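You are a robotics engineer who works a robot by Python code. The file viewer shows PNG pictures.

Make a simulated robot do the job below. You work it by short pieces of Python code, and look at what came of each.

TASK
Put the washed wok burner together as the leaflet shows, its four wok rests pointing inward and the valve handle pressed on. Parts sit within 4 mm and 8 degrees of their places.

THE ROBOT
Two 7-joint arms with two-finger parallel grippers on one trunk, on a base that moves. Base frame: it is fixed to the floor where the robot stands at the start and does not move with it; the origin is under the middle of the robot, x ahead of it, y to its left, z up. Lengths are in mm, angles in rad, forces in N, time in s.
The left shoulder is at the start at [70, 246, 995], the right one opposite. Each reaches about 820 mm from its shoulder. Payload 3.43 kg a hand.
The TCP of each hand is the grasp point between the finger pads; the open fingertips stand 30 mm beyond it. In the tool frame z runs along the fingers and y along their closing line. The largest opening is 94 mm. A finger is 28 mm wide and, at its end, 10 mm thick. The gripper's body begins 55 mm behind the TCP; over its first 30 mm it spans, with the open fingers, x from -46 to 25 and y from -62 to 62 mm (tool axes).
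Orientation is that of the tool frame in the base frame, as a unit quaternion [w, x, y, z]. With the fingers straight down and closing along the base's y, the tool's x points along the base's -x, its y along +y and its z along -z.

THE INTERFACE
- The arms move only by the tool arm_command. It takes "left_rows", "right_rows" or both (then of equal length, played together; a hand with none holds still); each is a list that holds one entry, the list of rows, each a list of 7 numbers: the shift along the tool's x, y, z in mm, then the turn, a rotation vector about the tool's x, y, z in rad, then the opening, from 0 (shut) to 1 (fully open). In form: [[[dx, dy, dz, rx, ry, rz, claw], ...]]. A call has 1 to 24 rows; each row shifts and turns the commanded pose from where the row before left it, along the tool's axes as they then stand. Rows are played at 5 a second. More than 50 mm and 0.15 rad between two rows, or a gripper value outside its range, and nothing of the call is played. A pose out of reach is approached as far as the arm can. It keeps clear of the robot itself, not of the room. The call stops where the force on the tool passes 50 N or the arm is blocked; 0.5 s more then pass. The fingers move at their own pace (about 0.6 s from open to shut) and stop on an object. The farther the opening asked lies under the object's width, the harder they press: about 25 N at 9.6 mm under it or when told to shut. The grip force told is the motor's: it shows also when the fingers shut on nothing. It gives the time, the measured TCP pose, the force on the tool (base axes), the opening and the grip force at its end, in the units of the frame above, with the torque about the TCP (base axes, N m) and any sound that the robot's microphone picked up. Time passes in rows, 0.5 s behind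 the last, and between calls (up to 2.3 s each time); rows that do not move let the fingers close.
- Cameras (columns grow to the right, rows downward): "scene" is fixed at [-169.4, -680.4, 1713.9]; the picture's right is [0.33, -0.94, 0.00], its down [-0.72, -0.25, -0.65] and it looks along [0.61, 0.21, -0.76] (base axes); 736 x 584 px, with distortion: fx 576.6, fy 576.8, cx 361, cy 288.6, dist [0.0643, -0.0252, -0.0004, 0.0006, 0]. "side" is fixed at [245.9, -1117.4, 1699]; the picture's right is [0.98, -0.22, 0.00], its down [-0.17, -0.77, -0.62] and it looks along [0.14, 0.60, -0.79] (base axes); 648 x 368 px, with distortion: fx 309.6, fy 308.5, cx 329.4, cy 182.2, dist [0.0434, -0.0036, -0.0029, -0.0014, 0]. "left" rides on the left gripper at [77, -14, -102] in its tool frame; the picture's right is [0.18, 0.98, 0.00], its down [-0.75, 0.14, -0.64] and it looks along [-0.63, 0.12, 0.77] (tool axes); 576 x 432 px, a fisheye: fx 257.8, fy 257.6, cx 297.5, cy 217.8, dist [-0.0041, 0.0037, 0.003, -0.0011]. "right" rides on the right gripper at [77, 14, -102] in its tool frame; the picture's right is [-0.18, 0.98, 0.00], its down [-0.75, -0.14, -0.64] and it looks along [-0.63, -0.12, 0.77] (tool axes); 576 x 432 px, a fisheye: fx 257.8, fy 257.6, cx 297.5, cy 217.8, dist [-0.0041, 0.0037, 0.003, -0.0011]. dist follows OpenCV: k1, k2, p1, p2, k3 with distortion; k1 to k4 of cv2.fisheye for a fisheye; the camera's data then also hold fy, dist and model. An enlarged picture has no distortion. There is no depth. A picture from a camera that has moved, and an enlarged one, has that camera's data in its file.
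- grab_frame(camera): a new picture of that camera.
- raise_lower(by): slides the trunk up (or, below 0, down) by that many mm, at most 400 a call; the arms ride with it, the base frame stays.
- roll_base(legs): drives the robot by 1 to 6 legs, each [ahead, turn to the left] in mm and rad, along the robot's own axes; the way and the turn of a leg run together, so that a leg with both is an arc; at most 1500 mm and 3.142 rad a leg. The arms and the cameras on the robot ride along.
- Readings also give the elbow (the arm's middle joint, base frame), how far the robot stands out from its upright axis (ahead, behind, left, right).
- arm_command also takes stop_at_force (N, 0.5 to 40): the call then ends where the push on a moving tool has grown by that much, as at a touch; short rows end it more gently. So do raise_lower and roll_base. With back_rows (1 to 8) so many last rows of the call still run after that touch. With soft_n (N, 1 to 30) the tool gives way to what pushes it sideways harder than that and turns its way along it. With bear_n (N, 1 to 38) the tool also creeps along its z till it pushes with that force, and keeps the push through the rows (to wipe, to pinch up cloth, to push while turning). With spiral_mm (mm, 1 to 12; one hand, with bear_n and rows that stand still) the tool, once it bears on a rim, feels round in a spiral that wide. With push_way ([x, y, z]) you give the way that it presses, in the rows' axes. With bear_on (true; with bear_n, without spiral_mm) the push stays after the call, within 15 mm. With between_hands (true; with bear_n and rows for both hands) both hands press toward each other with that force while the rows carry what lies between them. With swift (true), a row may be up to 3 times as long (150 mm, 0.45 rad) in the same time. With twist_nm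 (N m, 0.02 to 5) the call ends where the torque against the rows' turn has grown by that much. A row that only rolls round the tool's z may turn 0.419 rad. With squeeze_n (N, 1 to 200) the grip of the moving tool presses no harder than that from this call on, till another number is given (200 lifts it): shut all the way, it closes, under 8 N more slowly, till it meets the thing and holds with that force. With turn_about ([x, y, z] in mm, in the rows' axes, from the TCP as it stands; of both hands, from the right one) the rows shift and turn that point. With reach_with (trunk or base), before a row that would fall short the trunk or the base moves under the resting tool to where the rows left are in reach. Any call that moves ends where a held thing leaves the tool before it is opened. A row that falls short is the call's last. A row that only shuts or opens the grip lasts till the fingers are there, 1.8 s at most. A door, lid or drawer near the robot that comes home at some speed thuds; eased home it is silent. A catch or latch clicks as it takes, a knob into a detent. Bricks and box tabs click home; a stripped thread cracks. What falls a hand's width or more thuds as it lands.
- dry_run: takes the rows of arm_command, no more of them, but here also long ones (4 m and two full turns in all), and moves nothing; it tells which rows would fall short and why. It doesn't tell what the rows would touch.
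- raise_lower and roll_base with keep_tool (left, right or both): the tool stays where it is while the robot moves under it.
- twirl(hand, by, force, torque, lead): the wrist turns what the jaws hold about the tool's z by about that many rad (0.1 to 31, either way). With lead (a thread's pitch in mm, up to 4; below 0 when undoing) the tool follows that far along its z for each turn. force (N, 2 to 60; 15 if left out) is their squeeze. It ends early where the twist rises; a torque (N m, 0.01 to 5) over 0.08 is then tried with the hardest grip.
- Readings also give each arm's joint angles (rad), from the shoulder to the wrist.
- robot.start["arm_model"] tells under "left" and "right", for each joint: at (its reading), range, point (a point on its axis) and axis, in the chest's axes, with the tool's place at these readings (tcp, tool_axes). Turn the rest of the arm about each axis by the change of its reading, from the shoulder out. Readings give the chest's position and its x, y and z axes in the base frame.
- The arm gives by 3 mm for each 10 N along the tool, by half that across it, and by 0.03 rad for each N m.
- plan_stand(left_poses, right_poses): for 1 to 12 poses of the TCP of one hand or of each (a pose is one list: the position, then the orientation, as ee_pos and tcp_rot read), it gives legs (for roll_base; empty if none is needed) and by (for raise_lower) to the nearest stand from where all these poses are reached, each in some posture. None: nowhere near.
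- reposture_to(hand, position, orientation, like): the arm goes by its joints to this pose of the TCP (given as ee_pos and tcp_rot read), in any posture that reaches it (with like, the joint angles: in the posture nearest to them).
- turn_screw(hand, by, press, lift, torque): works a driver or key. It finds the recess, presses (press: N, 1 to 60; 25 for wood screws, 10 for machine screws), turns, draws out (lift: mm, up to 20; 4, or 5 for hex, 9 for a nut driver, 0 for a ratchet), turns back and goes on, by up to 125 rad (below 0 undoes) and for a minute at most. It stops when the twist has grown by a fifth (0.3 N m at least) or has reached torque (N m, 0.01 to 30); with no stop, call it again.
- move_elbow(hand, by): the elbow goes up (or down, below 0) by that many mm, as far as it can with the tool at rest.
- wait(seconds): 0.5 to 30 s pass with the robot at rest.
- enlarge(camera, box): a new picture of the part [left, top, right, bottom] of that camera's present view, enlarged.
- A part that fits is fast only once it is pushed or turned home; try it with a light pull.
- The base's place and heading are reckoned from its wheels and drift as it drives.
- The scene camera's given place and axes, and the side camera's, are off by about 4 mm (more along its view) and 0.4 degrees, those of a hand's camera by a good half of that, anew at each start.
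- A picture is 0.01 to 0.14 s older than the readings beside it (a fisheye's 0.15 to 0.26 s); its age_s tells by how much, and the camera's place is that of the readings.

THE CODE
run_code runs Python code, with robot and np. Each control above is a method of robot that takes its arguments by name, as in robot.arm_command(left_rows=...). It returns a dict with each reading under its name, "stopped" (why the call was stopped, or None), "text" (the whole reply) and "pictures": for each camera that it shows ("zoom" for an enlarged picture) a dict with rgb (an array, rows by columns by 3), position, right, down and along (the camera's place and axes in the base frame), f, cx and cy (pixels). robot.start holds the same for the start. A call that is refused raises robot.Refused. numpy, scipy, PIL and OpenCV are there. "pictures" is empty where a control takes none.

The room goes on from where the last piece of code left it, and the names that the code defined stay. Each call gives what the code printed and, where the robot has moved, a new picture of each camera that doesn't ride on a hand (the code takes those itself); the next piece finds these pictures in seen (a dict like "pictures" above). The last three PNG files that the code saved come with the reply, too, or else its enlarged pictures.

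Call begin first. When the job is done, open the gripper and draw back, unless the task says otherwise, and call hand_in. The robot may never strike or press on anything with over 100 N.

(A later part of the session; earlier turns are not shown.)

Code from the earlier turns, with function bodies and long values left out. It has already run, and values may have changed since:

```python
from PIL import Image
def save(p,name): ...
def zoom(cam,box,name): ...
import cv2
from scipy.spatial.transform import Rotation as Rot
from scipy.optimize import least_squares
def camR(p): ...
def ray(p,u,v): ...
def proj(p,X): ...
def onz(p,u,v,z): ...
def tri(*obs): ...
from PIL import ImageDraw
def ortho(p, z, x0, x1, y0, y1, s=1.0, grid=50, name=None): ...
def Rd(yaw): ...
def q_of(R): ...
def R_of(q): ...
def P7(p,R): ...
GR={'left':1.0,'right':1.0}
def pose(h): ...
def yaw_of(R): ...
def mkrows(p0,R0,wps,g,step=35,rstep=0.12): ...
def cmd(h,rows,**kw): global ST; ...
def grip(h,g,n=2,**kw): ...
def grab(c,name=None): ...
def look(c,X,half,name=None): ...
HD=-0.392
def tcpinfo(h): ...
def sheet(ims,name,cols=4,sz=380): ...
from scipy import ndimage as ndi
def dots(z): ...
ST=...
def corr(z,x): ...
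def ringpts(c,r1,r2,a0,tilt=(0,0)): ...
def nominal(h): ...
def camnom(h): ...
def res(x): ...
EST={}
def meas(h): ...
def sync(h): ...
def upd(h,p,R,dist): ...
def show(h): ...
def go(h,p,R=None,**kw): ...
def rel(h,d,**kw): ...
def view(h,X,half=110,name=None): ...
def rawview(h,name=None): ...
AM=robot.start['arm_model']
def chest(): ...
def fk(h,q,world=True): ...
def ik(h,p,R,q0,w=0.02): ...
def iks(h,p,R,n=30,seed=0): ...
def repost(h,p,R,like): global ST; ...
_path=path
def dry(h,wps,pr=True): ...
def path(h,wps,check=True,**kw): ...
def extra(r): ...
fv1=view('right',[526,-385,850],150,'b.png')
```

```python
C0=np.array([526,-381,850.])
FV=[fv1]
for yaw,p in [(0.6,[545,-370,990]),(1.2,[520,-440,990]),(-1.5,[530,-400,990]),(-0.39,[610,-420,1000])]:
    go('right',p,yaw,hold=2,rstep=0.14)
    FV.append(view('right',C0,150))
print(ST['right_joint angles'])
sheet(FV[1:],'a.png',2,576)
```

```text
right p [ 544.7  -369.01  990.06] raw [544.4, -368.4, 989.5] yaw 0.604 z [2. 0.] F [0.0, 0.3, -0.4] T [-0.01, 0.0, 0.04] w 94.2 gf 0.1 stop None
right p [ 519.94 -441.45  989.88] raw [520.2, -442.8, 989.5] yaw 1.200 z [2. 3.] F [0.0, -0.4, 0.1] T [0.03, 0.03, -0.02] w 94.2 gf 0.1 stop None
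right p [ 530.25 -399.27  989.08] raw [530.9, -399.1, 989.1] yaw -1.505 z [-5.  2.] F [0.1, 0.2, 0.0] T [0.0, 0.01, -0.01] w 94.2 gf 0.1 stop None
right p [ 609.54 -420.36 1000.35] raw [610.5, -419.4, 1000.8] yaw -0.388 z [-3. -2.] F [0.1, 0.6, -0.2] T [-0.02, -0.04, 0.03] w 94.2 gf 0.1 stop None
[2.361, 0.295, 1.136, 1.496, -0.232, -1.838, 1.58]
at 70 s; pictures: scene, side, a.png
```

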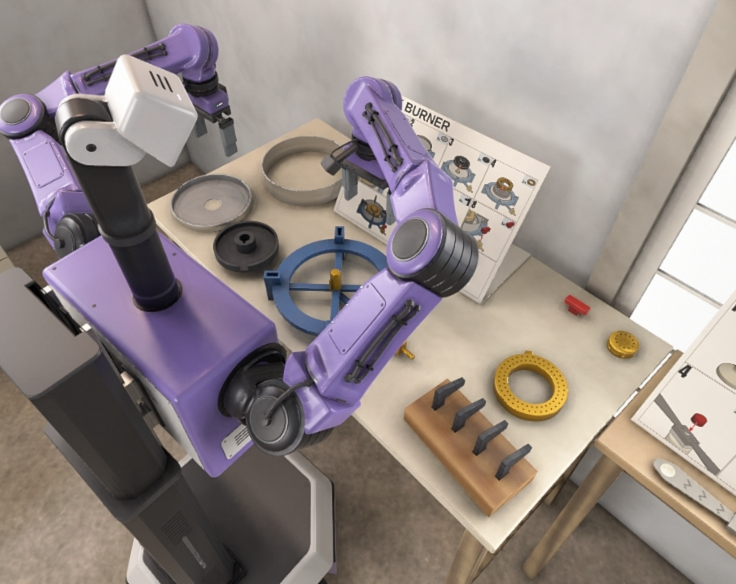

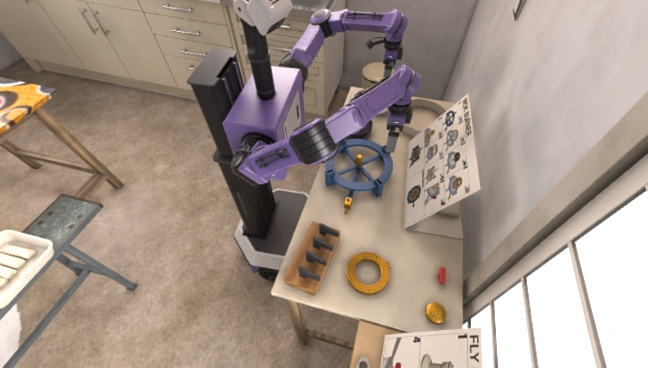

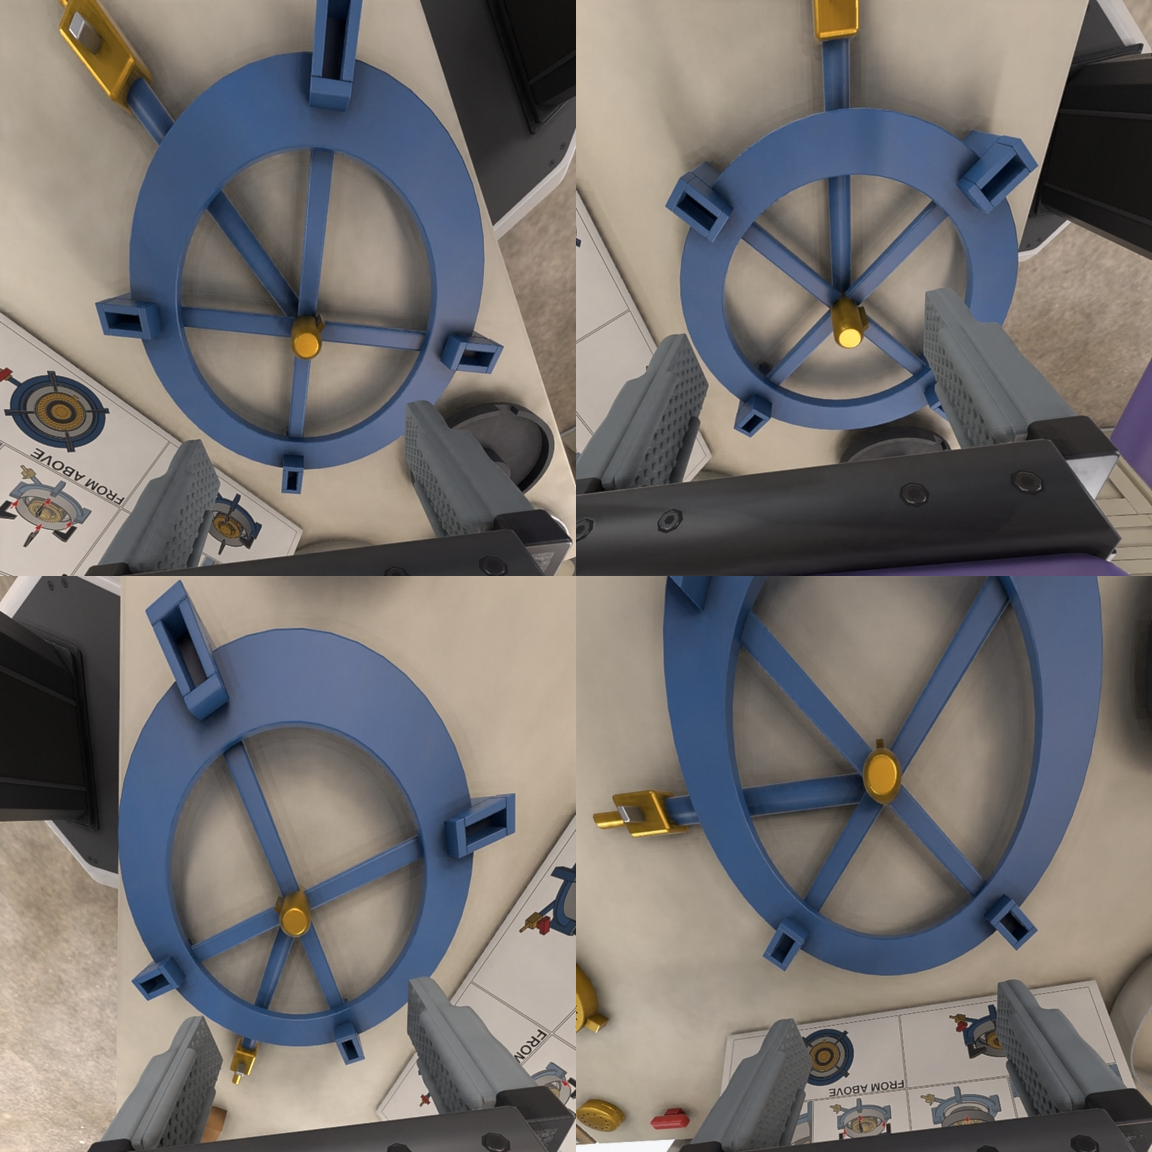

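```python
print('post',tri((FV[0],298,328),(FV[1],307,346),(FV[2],275,337),(FV[3],294,340),(FV[4],306,197)))
print('sockR',tri((FV[0],209,440),(FV[1],122,321),(FV[2],122,207),(FV[3],349,472),(FV[4],208,372)))
print('sockFar',tri((FV[1],292,479),(FV[2],173,424),(FV[3],484,250),(FV[4],439,349)))
print('sockL',tri((FV[0],460,112),(FV[1],476,355),(FV[3],184,72)))
print('sockN',tri((FV[0],125,161),(FV[2],428,173),(FV[3],155,406)))
print('stem',tri((FV[0],83,340),(FV[1],77,22),(FV[4],50,237)))
def circ(c,r,z,a0=0,a1=2*np.pi,n=60):
    a=np.linspace(a0,a1,n,endpoint=False);P=np.c_[c[0]+r*np.cos(a),c[1]+r*np.sin(a),z+0*a];T=np.c_[-np.sin(a),np.cos(a),0*a];return P,T
def seg(A,B,n=8,m=0.15):
    A=np.array(A,float);B=np.array(B,float);t=np.linspace(m,1-m,n)[:,None];return A+(B-A)*t,np.tile((B-A)/np.linalg.norm(B-A),(n,1))
def cat(L): return np.concatenate([l[0] for l in L]),np.concatenate([l[1] for l in L])
def loc(c,a,r,t,z): return np.array([c[0]+r*np.cos(a)-t*np.sin(a),c[1]+r*np.sin(a)+t*np.cos(a),z])
def rect(c,a,r0,r1,w,z,n=6):
    K=[loc(c,a,r0,-w,z),loc(c,a,r1,-w,z),loc(c,a,r1,w,z),loc(c,a,r0,w,z)]
    return cat([seg(K[i],K[(i+1)%4],n) for i in range(4)])
def edges(z,P,T,rng,thr=3):
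    uv=proj(z,P);t=proj(z,P+T*0.5)-uv;t/=np.linalg.norm(t,axis=1,keepdims=True);n=np.c_[-t[:,1],t[:,0]]
    if 'sm' not in z: z['sm']=cv2.GaussianBlur(z['rgb'].astype(np.float32),(0,0),0.8)
    s=np.arange(-rng-0.5,rng+0.51,0.25);Hh,W=z['rgb'].shape[:2];prof=0
    for dt in (-1.5,0,1.5):
        Q=uv[:,None]+n[:,None]*s[None,:,None]+t[:,None]*dt
        prof=prof+np.stack([ndi.map_coordinates(z['sm'][...,c],[Q[...,1],Q[...,0]],order=1,mode='nearest') for c in range(3)],-1)/3
    g=np.linalg.norm(prof[:,4:]-prof[:,:-4],axis=2);ss=s[2:-2]
    j=(g*(1-0.4*(ss/rng)**2)).argmax(1);gm=g[np.arange(len(j)),j]
    ok=(gm>thr)&(j>0)&(j<len(ss)-1)&(uv[:,0]>4)&(uv[:,0]<W-4)&(uv[:,1]>4)&(uv[:,1]<Hh-4)
    return uv+n*ss[j][:,None],n,ok
def efit(model,x0,views,rngs=(8,5,3,2),sig=None,posenoise=(0.5,0.0015),thr=3,pr=True):
    x0=np.array(x0,float);nx=len(x0);x=np.r_[x0,np.zeros(6*len(views))]
    sig=np.full(nx,20.) if sig is None else np.array(sig,float)
    for z in views:
        if 'sm' not in z: z['sm']=cv2.GaussianBlur(z['rgb'].astype(np.float32),(0,0),0.8)
    for rng in rngs:
        P,T=model(x[:nx]);E=[edges(corr(z,x[nx+6*i:nx+6*i+6]),P,T,rng,thr) for i,z in enumerate(views)]
        def f(x):
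            P,T=model(x[:nx]);o=[]
            for i,(z,(e,n,ok)) in enumerate(zip(views,E)):
                d=x[nx+6*i:nx+6*i+6];r=((proj(corr(z,d),P[ok])-e[ok])*n[ok]).sum(1)
                c=max(0.5,rng/4);r=np.sign(r)*c*np.sqrt(np.log1p((r/c)**2))
                o+= [r/0.7,d[:3]/posenoise[0],d[3:]/posenoise[1]]
            return np.r_[np.concatenate(o),(x[:nx]-x0)/sig]
        s=least_squares(f,x,x_scale='jac',max_nfev=25);x=s.x
    sd=np.sqrt(np.diag(np.linalg.pinv(s.jac.T@s.jac)))
    if pr: print('fit',np.array2string(x[:nx],precision=3),'\n sd',np.array2string(sd[:nx],precision=3),'rms %.2f'%np.sqrt(np.mean(s.fun**2)),'n',len(s.fun))
    return x[:nx],[corr(z,x[nx+6*i:nx+6*i+6]) for i,z in enumerate(views)]
def over(z,P,name=None,col=(255,0,0),sc=1):
    I=Image.fromarray(z['rgb']);I=I.resize((int(I.width*sc),int(I.height*sc)),Image.BICUBIC);d=ImageDraw.Draw(I)
    for u,v in (proj(z,P)+0.5)*sc: d.ellipse([u-1.2,v-1.2,u+.2,v+.2],fill=col)
    if name: I.save(name)
    return I
```

```text
post (array([ 524.02, -374.61,  860.94]), [2.1, 1.5, 3.2, 1.0, 0.9])
sockR (array([ 563.16, -496.93,  849.4 ]), [2.3, 2.9, 2.2, 2.4, 0.4])
sockFar (array([ 643.41, -337.36,  853.61]), [2.0, 0.6, 2.2, 1.4])
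sockL (array([ 485.19, -250.32,  841.18]), [2.8, 2.6, 1.5])
sockN (array([ 398.35, -416.12,  841.  ]), [1.5, 1.8, 0.3])
stem (array([ 444.7 , -530.54,  831.84]), [2.1, 2.9, 1.1])
at 70 s; pictures: none, as the robot has not moved
```

```python
for z in FV:
    print(z['nom']['position']-z['raw']['position'],Rot.from_matrix(camR(z['nom'])@camR(z['raw']).T).as_rotvec()*1000,z['f'],z['cx'],z['cy'],z['rgb'].shape)
P=np.array([[524.02,-374.61,860.94],[563.16,-496.93,849.4],[643.41,-337.36,853.61],[485.19,-250.32,845],[398.35,-416.12,845],[444.7,-530.54,831.84]])
sheet([over(z,P) for z in FV],'a.png',3,576)
```

```text
[ 0.7  -0.46 -0.49] [-0.94 -1.92  0.76] 308.9 280.7 493.3 (576, 576, 3)
[ 0.08 -0.43 -0.48] [-0.55  0.55 -1.78] 308.7 299.8 494.3 (576, 576, 3)
[0.39 0.75 0.  ] [-2.36  0.02  1.1 ] 360.6 225.39999999999998 398.0 (576, 576, 3)
[-0.11 -0.34  0.7 ] [ 0.31 -3.52  0.39] 308.5 302.4 494.9 (576, 576, 3)
[1.05 0.96 0.04] [ 0.32 -1.32 -1.23] 307.7 315.9 497.3 (576, 576, 3)
at 70 s; pictures: a.png
```

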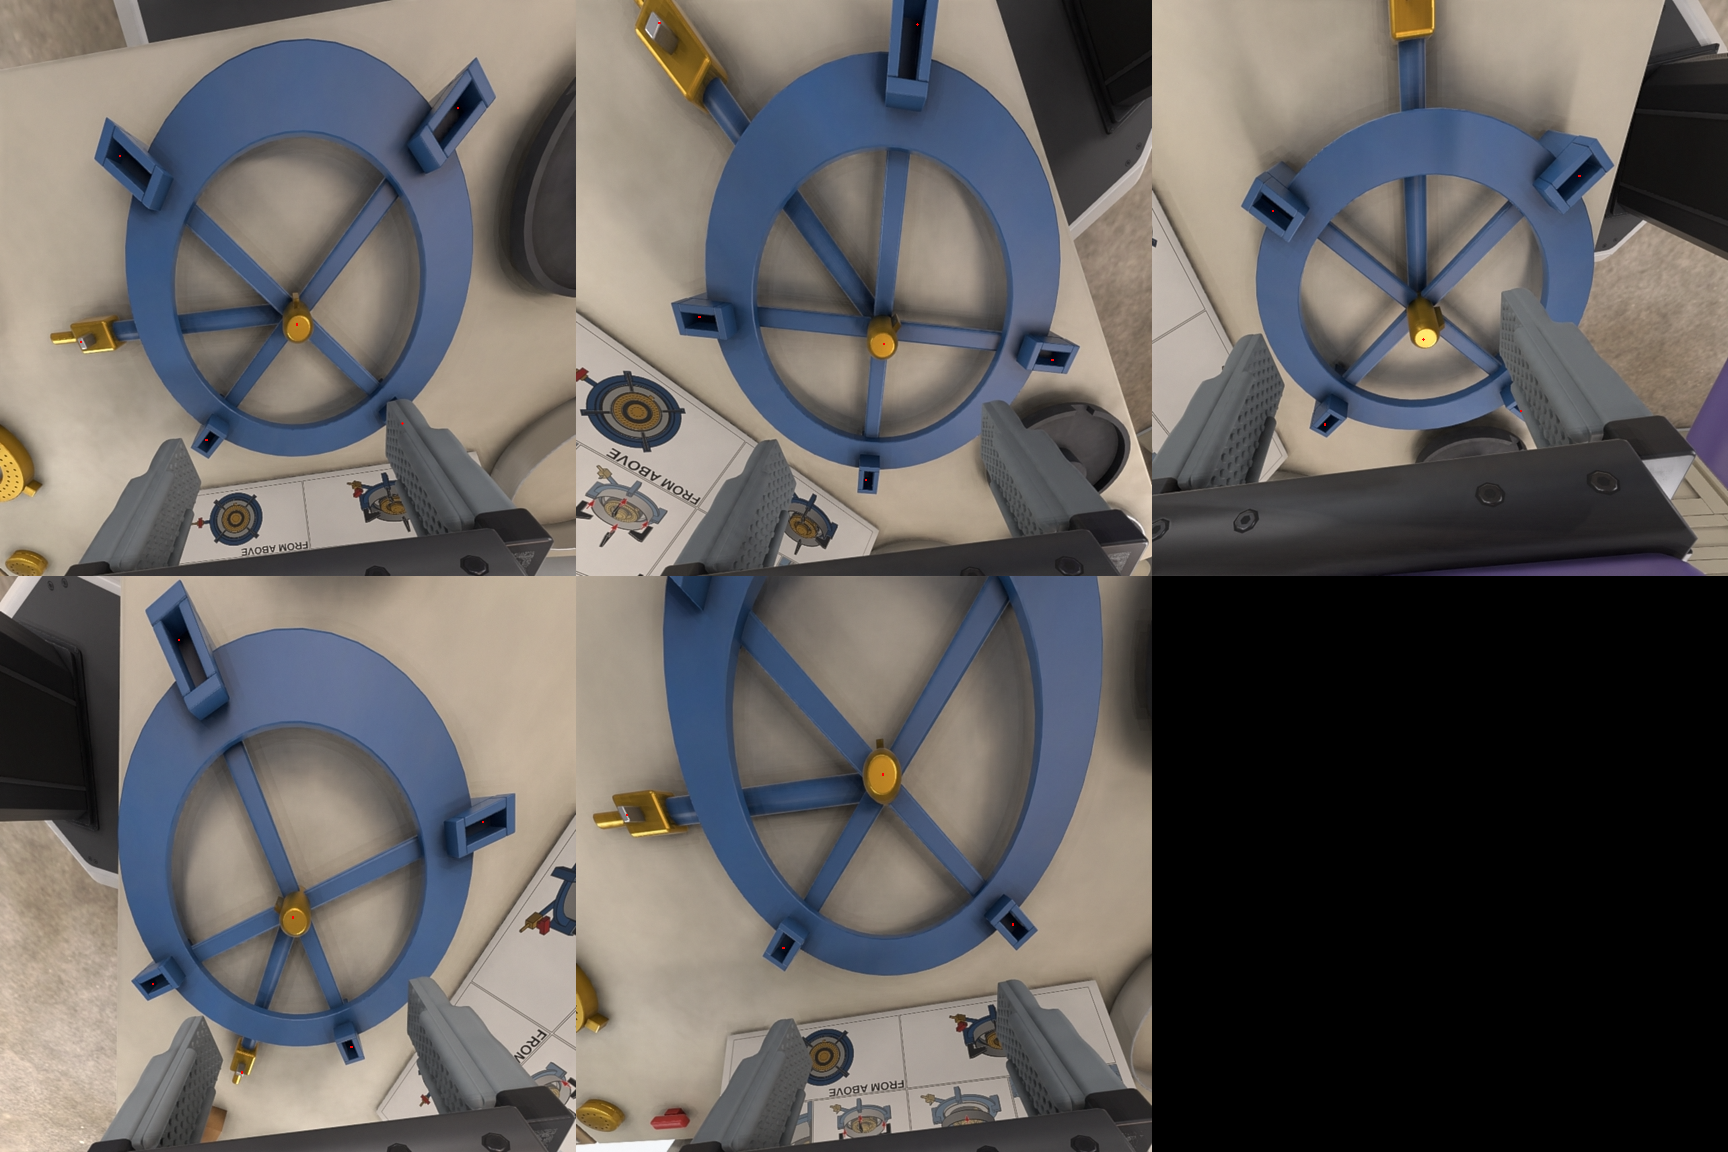

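```python
def fmodel(x):
    c=x[:2];a=x[2];L=[circ(c,x[4],x[3],n=72),circ(c,x[5],x[3],n=72)]
    for k in range(4):
        ak=a+k*np.pi/2
        L+=[rect(c,ak,x[7],x[8],x[9],x[6]),rect(c,ak,x[10],x[11],x[12],x[6])]
        for sg in(-1,1): L.append(seg(loc(c,ak,20,sg*x[14],x[13]),loc(c,ak,80,sg*x[14],x[13]),8))
    L.append(circ(c,x[16],x[15],n=16))
    return cat(L)
x0=[523.5,-375,0.31,828,92,125,848,111,145,9,116,140,4.5,812,6,861,7.5]
sheet([over(z,fmodel(np.array(x0))[0]) for z in FV[:3]],'a.png',3,576)
```

```text
at 70 s; pictures: a.png
```

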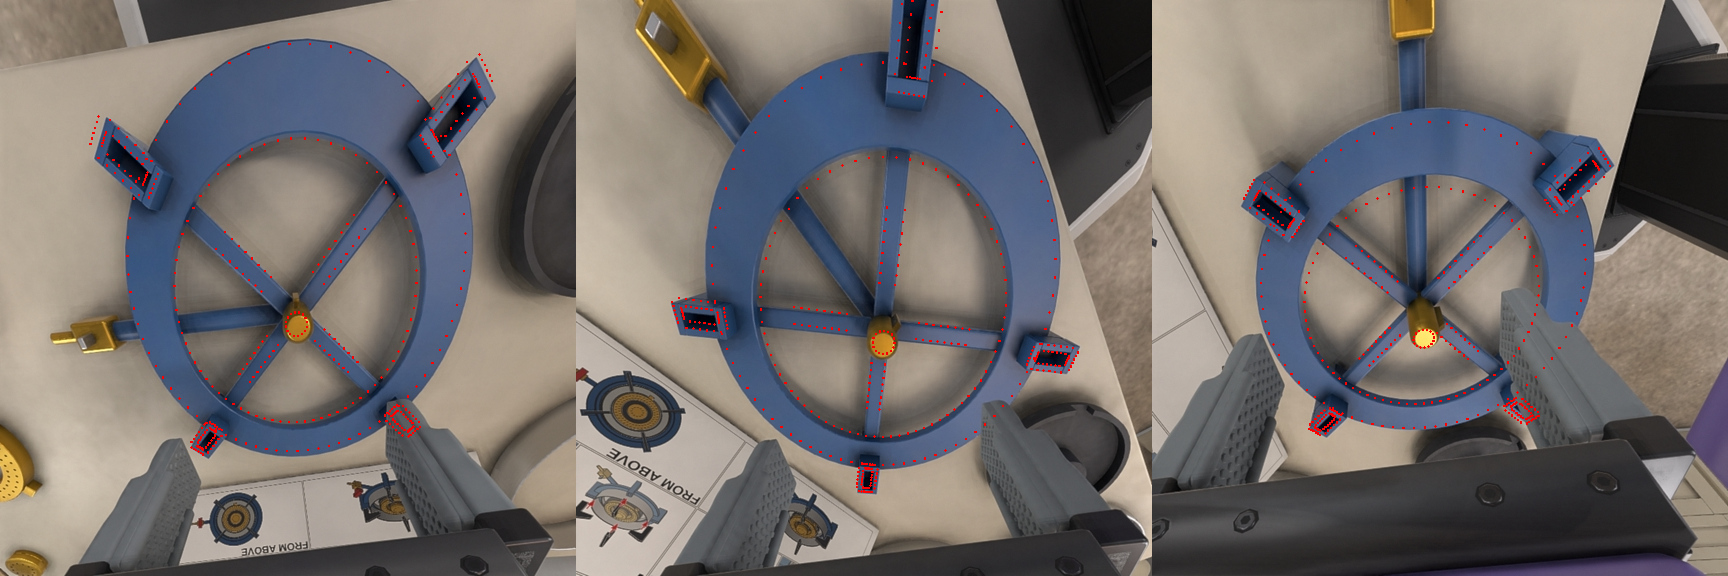

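```python
x0=[523.5,-375.5,0.31,826,96,130,846,111,147,9.5,117,141,4.5,812,6,861,7.5]
xf,FVc=efit(fmodel,x0,FV,rngs=(12,8,5,3,2,2),posenoise=(3,0.004))
for a,b in zip(FV,FVc): print(b['position']-a['position'],camR(a)@(b['position']-a['position']),Rot.from_matrix(camR(b)@camR(a).T).as_rotvec()*1000)
sheet([over(z,fmodel(xf)[0]) for z in FVc],'a.png',3,576)
```

```text
fit [ 524.463 -376.328    0.313  828.226   97.465  129.021  851.138  110.798  143.411    4.961  115.606  143.413    4.939  816.342    7.154  863.288
    8.009] 
 sd [1.397 1.38  0.002 4.553 1.61  2.131 4.183 1.827 2.365 0.089 1.906 2.365 0.089 4.738 0.123 4.001 0.146] rms 0.46 n 1901
[-0.76 -0.99  0.82] [-1.25  0.45 -0.69] [-1.81  0.19  4.61]
[-0.81  0.13 -0.  ] [ 0.45 -0.52 -0.44] [  0.8    9.16 -10.24]
[ 0.61  0.28 -0.72] [-0.37 -0.03  0.91] [  2.68   8.7  -12.01]
[-0.53  1.12  0.16] [-0.66 -0.71 -0.8 ] [  2.36 -10.33  16.69]
[ 1.49 -0.55 -0.57] [0.34 0.83 1.43] [-2.11 -0.95  6.24]
at 70 s; pictures: a.png
```

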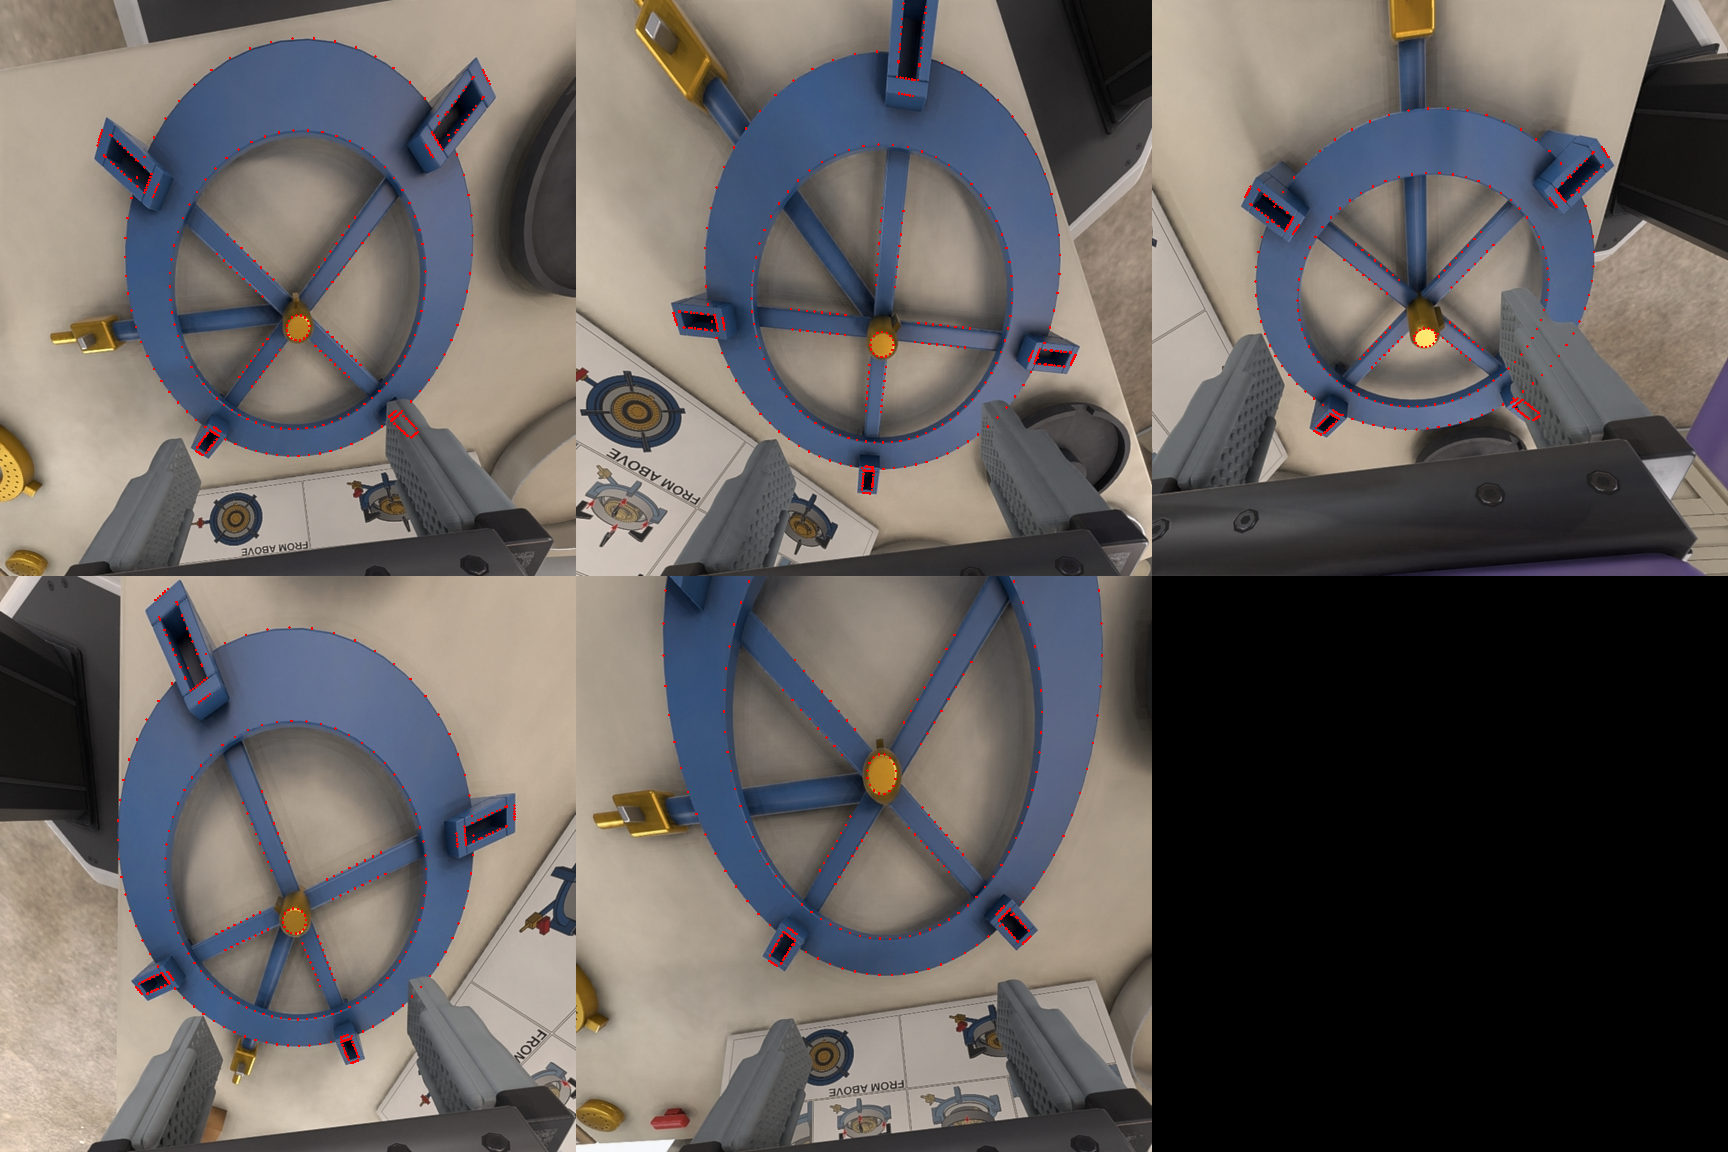

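```python
def settle(t=0.6):
    global ST
    ST=robot.wait(seconds=t)
def posefit(z,P,T,rngs=(8,4,2,2)):
    x=np.zeros(6)
    if 'sm' not in z: z['sm']=cv2.GaussianBlur(z['rgb'].astype(np.float32),(0,0),0.8)
    for rng in rngs:
        e,n,ok=edges(corr(z,x),P,T,rng)
        def f(d):
            r=((proj(corr(z,d),P[ok])-e[ok])*n[ok]).sum(1);c=max(0.5,rng/4);r=np.sign(r)*c*np.sqrt(np.log1p((r/c)**2))
            return np.r_[r/0.7,d[:3]/3,d[3:]/0.01]
        x=least_squares(f,x,x_scale='jac',max_nfev=25).x
    zc=corr(z,x);dR=Rot.from_matrix(camR(zc).T@camR(z)).as_rotvec()
    print('  dpos',zc['position']-z['position'],'drot(world)',dR*1000);return zc
PT=fmodel(xf)
z=view('right',C0,150);posefit(z,*PT)
go('right',[545,-370,990],0.6,hold=2,rstep=0.14)
for i in range(3):
    z=view('right',C0,150);posefit(z,*PT);print(ST['time_s'],ST['right_joint angles'],z['age_s']);settle(0.5)
```

```text
dpos [ 1.63 -0.53 -0.54] drot(world) [-1.68  4.09  5.42]
right p [ 545.04 -369.46  990.37] raw [545.2, -369.2, 991.1] yaw 0.596 z [2. 2.] F [0.0, 0.5, 0.2] T [-0.02, -0.04, 0.03] w 94.2 gf 0.1 stop None
  dpos [ 1.18 -0.63 -0.48] drot(world) [  0.65  -2.95 -12.43]
71.7 [2.234, 0.394, 1.417, 1.77, -0.34, -1.902, 0.948] 0.195
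  dpos [ 0.79 -0.84 -0.37] drot(world) [ 1.82 -0.19  3.42]
72.2 [2.234, 0.394, 1.417, 1.768, -0.339, -1.904, 0.948] 0.174
  dpos [ 0.89 -0.84 -0.37] drot(world) [2.02 0.08 2.74]
72.7 [2.234, 0.394, 1.415, 1.768, -0.339, -1.904, 0.948] 0.186
at 73 s; pictures: scene, side, 147_zoom.png, 150_zoom.png, 153_zoom.png
```

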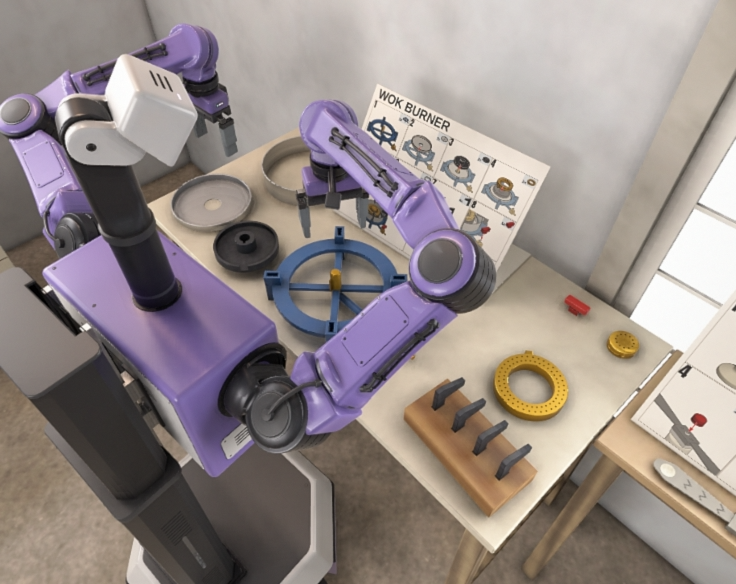

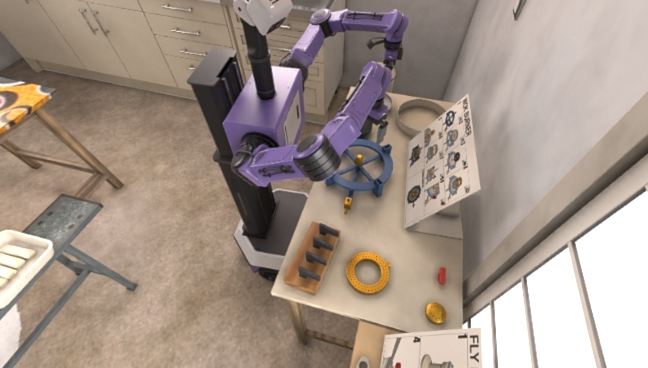

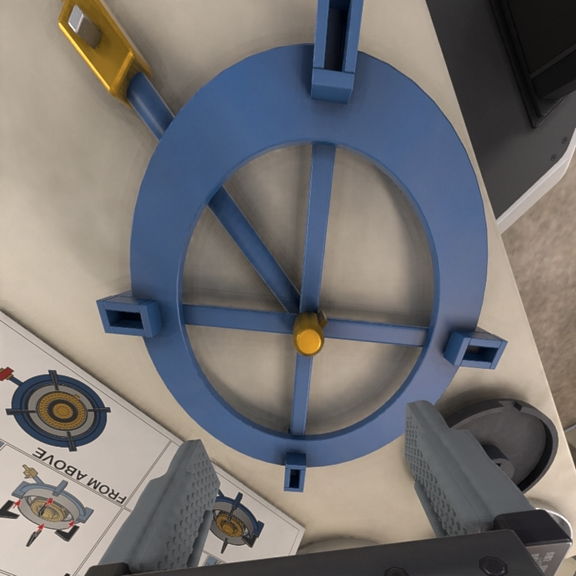

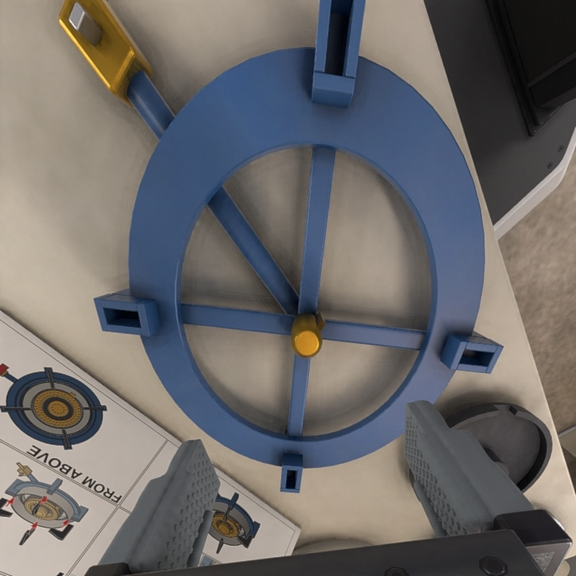

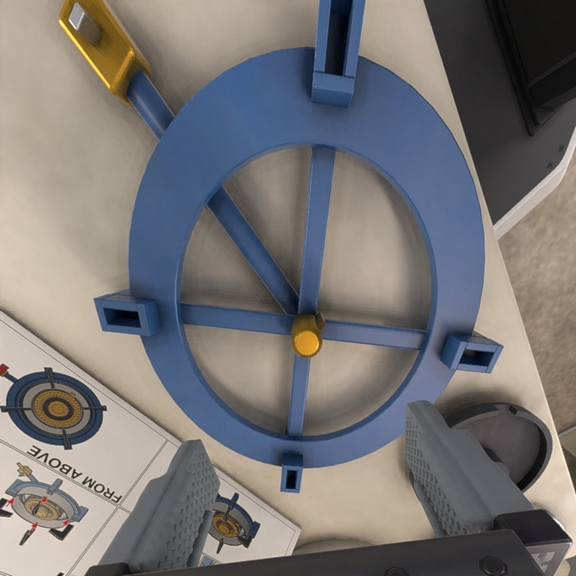

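```python
def _path(h,wps,g=None,step=35,rstep=0.12,quiet=False,hold=0,wait=0.7,**kw):
    global ST
    if g is not None: GR[h]=g
    p0,R0=EST[h]['p'],EST[h]['R']
    wps=[(np.array(p,float),Rd(R) if isinstance(R,(int,float)) else R) for p,R in wps]
    rows=mkrows(p0,R0,wps,GR[h],step,rstep)+[[0,0,0,0,0,0,GR[h]]]*hold
    r=cmd(h,rows,**kw)
    if wait:
        ST=robot.wait(seconds=wait);extra(ST);ST['stopped']=r['stopped']
    R1=R0
    for _,R in wps:
        if R is not None: R1=R
    if r['stopped'] or 'bear_n' in kw or 'soft_n' in kw: sync(h)
    else: upd(h,wps[-1][0],R1,np.linalg.norm(wps[-1][0]-p0)+150*Rot.from_matrix(R0.T@R1).magnitude())
    if not quiet: show(h)
    return r
FV=[z]
for yaw,p in [(1.2,[520,-440,990]),(-1.5,[530,-400,990]),(-0.39,[610,-420,1000]),(-0.39,[490,-365,980]),(-0.8,[520,-480,960])]:
    go('right',p,yaw,rstep=0.14)
    FV.append(view('right',C0,150))
x0=xf.copy();x0[7:10]=[110.8,148,9.7];x0[10:13]=[115.6,143.4,4.9]
xf,FVc=efit(fmodel,x0,FV,rngs=(6,4,3,2,2),posenoise=(0.6,0.0015),sig=[5,5,.1,5,3,3,5,1,1,.5,1,1,.5,5,1,5,1])
for a,b in zip(FV,FVc): print(b['position']-a['position'],Rot.from_matrix(camR(b).T@camR(a)).as_rotvec()*1000)
sheet([over(z,fmodel(xf)[0]) for z in FVc],'a.png',3,576)
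```

```text
right p [ 520.66 -440.35  989.24] raw [521.8, -440.6, 988.9] yaw 1.200 z [2. 0.] F [-0.3, -0.4, 0.1] T [0.03, -0.01, 0.01] w 94.2 gf 0.1 stop None
right p [ 530.13 -400.23  988.88] raw [530.2, -400.5, 988.6] yaw -1.498 z [-4. -4.] F [-0.2, -0.8, -1.7] T [0.03, -0.01, -0.01] w 94.2 gf 0.1 stop None
right p [ 610.58 -420.49  999.87] raw [611.5, -419.5, 999.3] yaw -0.394 z [2. 3.] F [-1.2, 0.5, 0.1] T [0.0, -0.02, -0.03] w 94.2 gf 0.1 stop None
right p [ 489.41 -365.55  980.58] raw [489.9, -365.1, 980.9] yaw -0.388 z [-2. -0.] F [-0.8, 0.1, -0.4] T [0.0, 0.04, -0.06] w 94.2 gf 0.0 stop None
right p [ 519.52 -480.27  960.39] raw [519.5, -480.0, 961.1] yaw -0.798 z [-2.  1.] F [-0.6, 0.9, 0.2] T [0.01, -0.02, -0.01] w 94.2 gf 0.0 stop None
fit [ 524.288 -375.922    0.308  828.642   97.441  128.927  851.37   110.724  143.406    9.833  115.588  143.385    4.932  815.672    7.347  863.805
    7.983] 
 sd [0.284 0.272 0.001 0.703 0.247 0.325 0.633 0.275 0.356 0.045 0.287 0.356 0.037 0.743 0.04  0.647 0.061] rms 0.47 n 2233
[ 0.43  0.06 -0.19] [ 1.14 -0.49 -1.61]
[ 0.21 -0.75 -0.37] [-0.43 -1.11  0.29]
[0.46 0.57 0.15] [-1.91  0.84  0.01]
[0.11 0.16 0.38] [ 0.95 -0.41 -1.68]
[-1.04  0.    0.65] [-0.61 -0.1   0.84]
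[-0.15 -0.05 -0.61] [-1.25 -0.59  1.5 ]
at 88 s; pictures: scene, side, a.png
```

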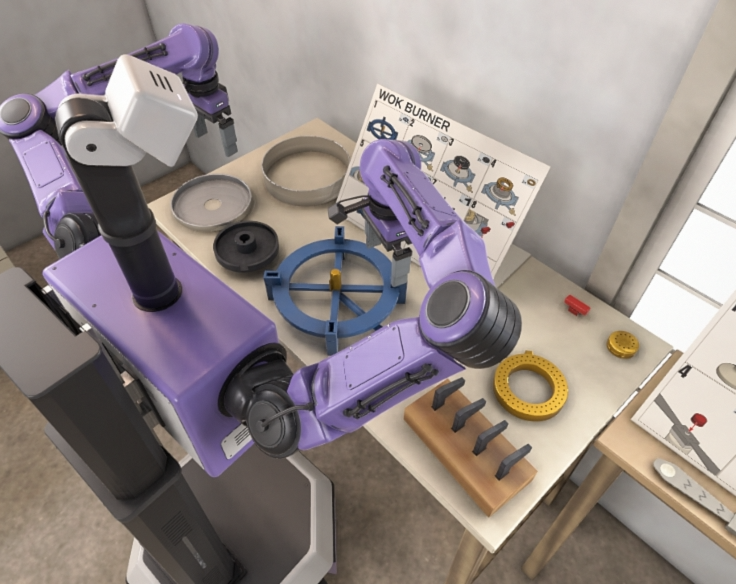

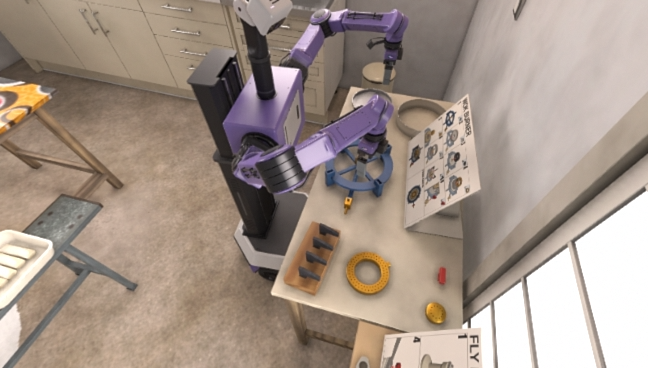

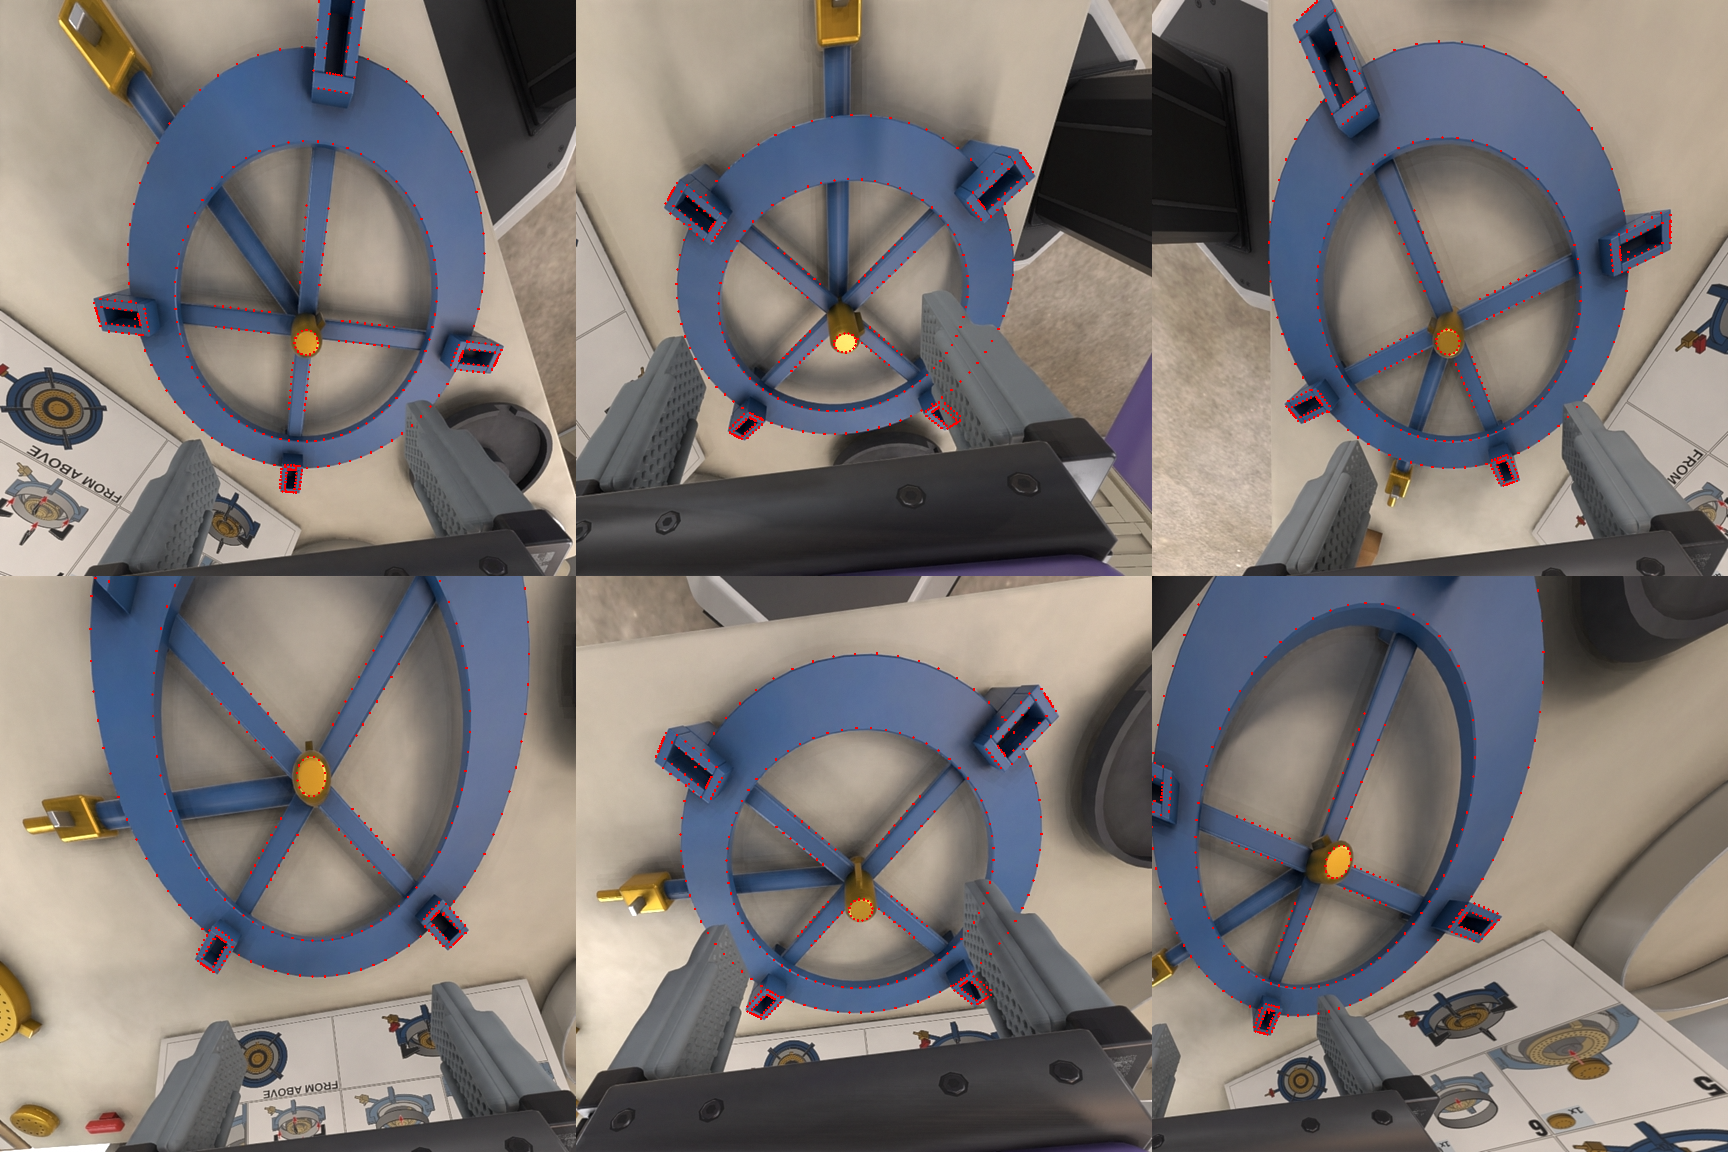

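```python
xf[11]=138.5
xf,FVc=efit(fmodel,xf,FV,rngs=(2,2),posenoise=(0.6,0.0015),sig=[5,5,.1,5,3,3,5,1,1,.5,1,1,.5,5,1,5,1])
PT=fmodel(xf);CF=xf[:2].copy();AF=xf[2]
go('right',[450,-720,1000],HD)
LV=[]
for yaw,p in [(-0.39,[545,-385,1000]),(0.7,[545,-365,985]),(-1.4,[530,-395,985]),(-2.3,[530,-350,985]),(-0.6,[600,-380,1010])]:
    try: go('left',p,yaw,rstep=0.14)
    except RuntimeError as e: print(e);continue
    LV.append(view('left',C0,150));print(ST['left_joint angles'])
LVc=[posefit(z,*PT) for z in LV]
for a,b in zip(LV,LVc): print(camR(a)@(b['position']-a['position']),Rot.from_matrix(camR(b)@camR(a).T).as_rotvec()*1000)
sheet([over(z,PT[0]) for z in LVc],'a.png',3,576)
```

```text
fit [ 524.101 -375.987    0.308  829.732   96.986  128.388  852.444  110.249  142.74     9.781  115.082  138.04     4.908  816.881    7.324  864.667
    7.945] 
 sd [0.284 0.271 0.001 0.704 0.248 0.326 0.634 0.276 0.357 0.044 0.288 0.345 0.035 0.744 0.04  0.652 0.062] rms 0.45 n 2226
right p [ 449.82 -719.81  999.42] raw [450.5, -719.4, 998.5] yaw -0.392 z [-1. -1.] F [-0.3, 0.2, -0.9] T [-0.01, -0.01, 0.02] w 94.2 gf 0.0 stop None
left p [ 543.27 -384.66 1001.11] raw [542.2, -385.4, 1001.5] yaw -0.390 z [1. 1.] F [-0.3, 0.0, 0.2] T [-0.04, -0.01, 0.0] w 93.9 gf 0.1 stop None
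[2.428, 0.218, 1.236, 1.637, -0.199, -1.761, 1.768]
left p [ 544.82 -365.42  985.98] raw [544.3, -365.5, 987.2] yaw 0.699 z [-2. -0.] F [-0.8, 0.0, 0.0] T [-0.01, 0.03, 0.01] w 93.9 gf 0.1 stop None
[2.676, 0.155, 0.96, 1.733, -0.037, -1.524, 2.567]
left p [ 529.26 -394.43  984.85] raw [529.3, -394.0, 984.3] yaw -1.404 z [0. 3.] F [0.2, 0.1, -0.3] T [-0.02, 0.01, -0.02] w 93.9 gf 0.1 stop None
[2.168, 0.23, 1.485, 1.651, -0.361, -1.934, 1.014]
left p [ 530.49 -350.75  984.47] raw [530.3, -351.2, 983.5] yaw -2.296 z [-1. -3.] F [-0.7, -0.2, -0.4] T [0.0, 0.02, -0.03] w 93.9 gf 0.1 stop None
[1.976, 0.38, 1.693, 1.82, -0.393, -2.142, 0.337]
left p [ 599.51 -379.92 1011.61] raw [599.3, -379.4, 1011.4] yaw -0.601 z [-2.  4.] F [0.6, -0.4, -0.3] T [0.03, -0.02, 0.0] w 93.9 gf 0.0 stop None
[2.323, 0.248, 1.26, 1.491, -0.229, -1.902, 1.524]
  dpos [-0.35  0.97  4.27] drot(world) [-0.41  0.87  0.  ]
  dpos [-0.02 -0.1   3.54] drot(world) [-1.73  1.26  0.19]
  dpos [ 0.76 -0.7   3.05] drot(world) [ 0.58  0.38 -0.11]
  dpos [ 0.46 -0.22  3.07] drot(world) [-1.49  1.51  1.94]
  dpos [ 0.7  -0.78  3.36] drot(world) [1.23 1.41 0.66]
[ 0.88  2.33 -3.62] [-0.77  0.45  0.38]
[-0.04  2.2  -2.78] [-2.14 -0.02  0.22]
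[ 0.48  2.65 -1.76] [-0.67  0.19  0.02]
[ 0.51  1.94 -2.39] [ 2.05 -0.85  1.83]
[-0.42  2.88 -1.97] [-1.79 -0.84  0.15]
at 108 s; pictures: scene, side, a.png
```

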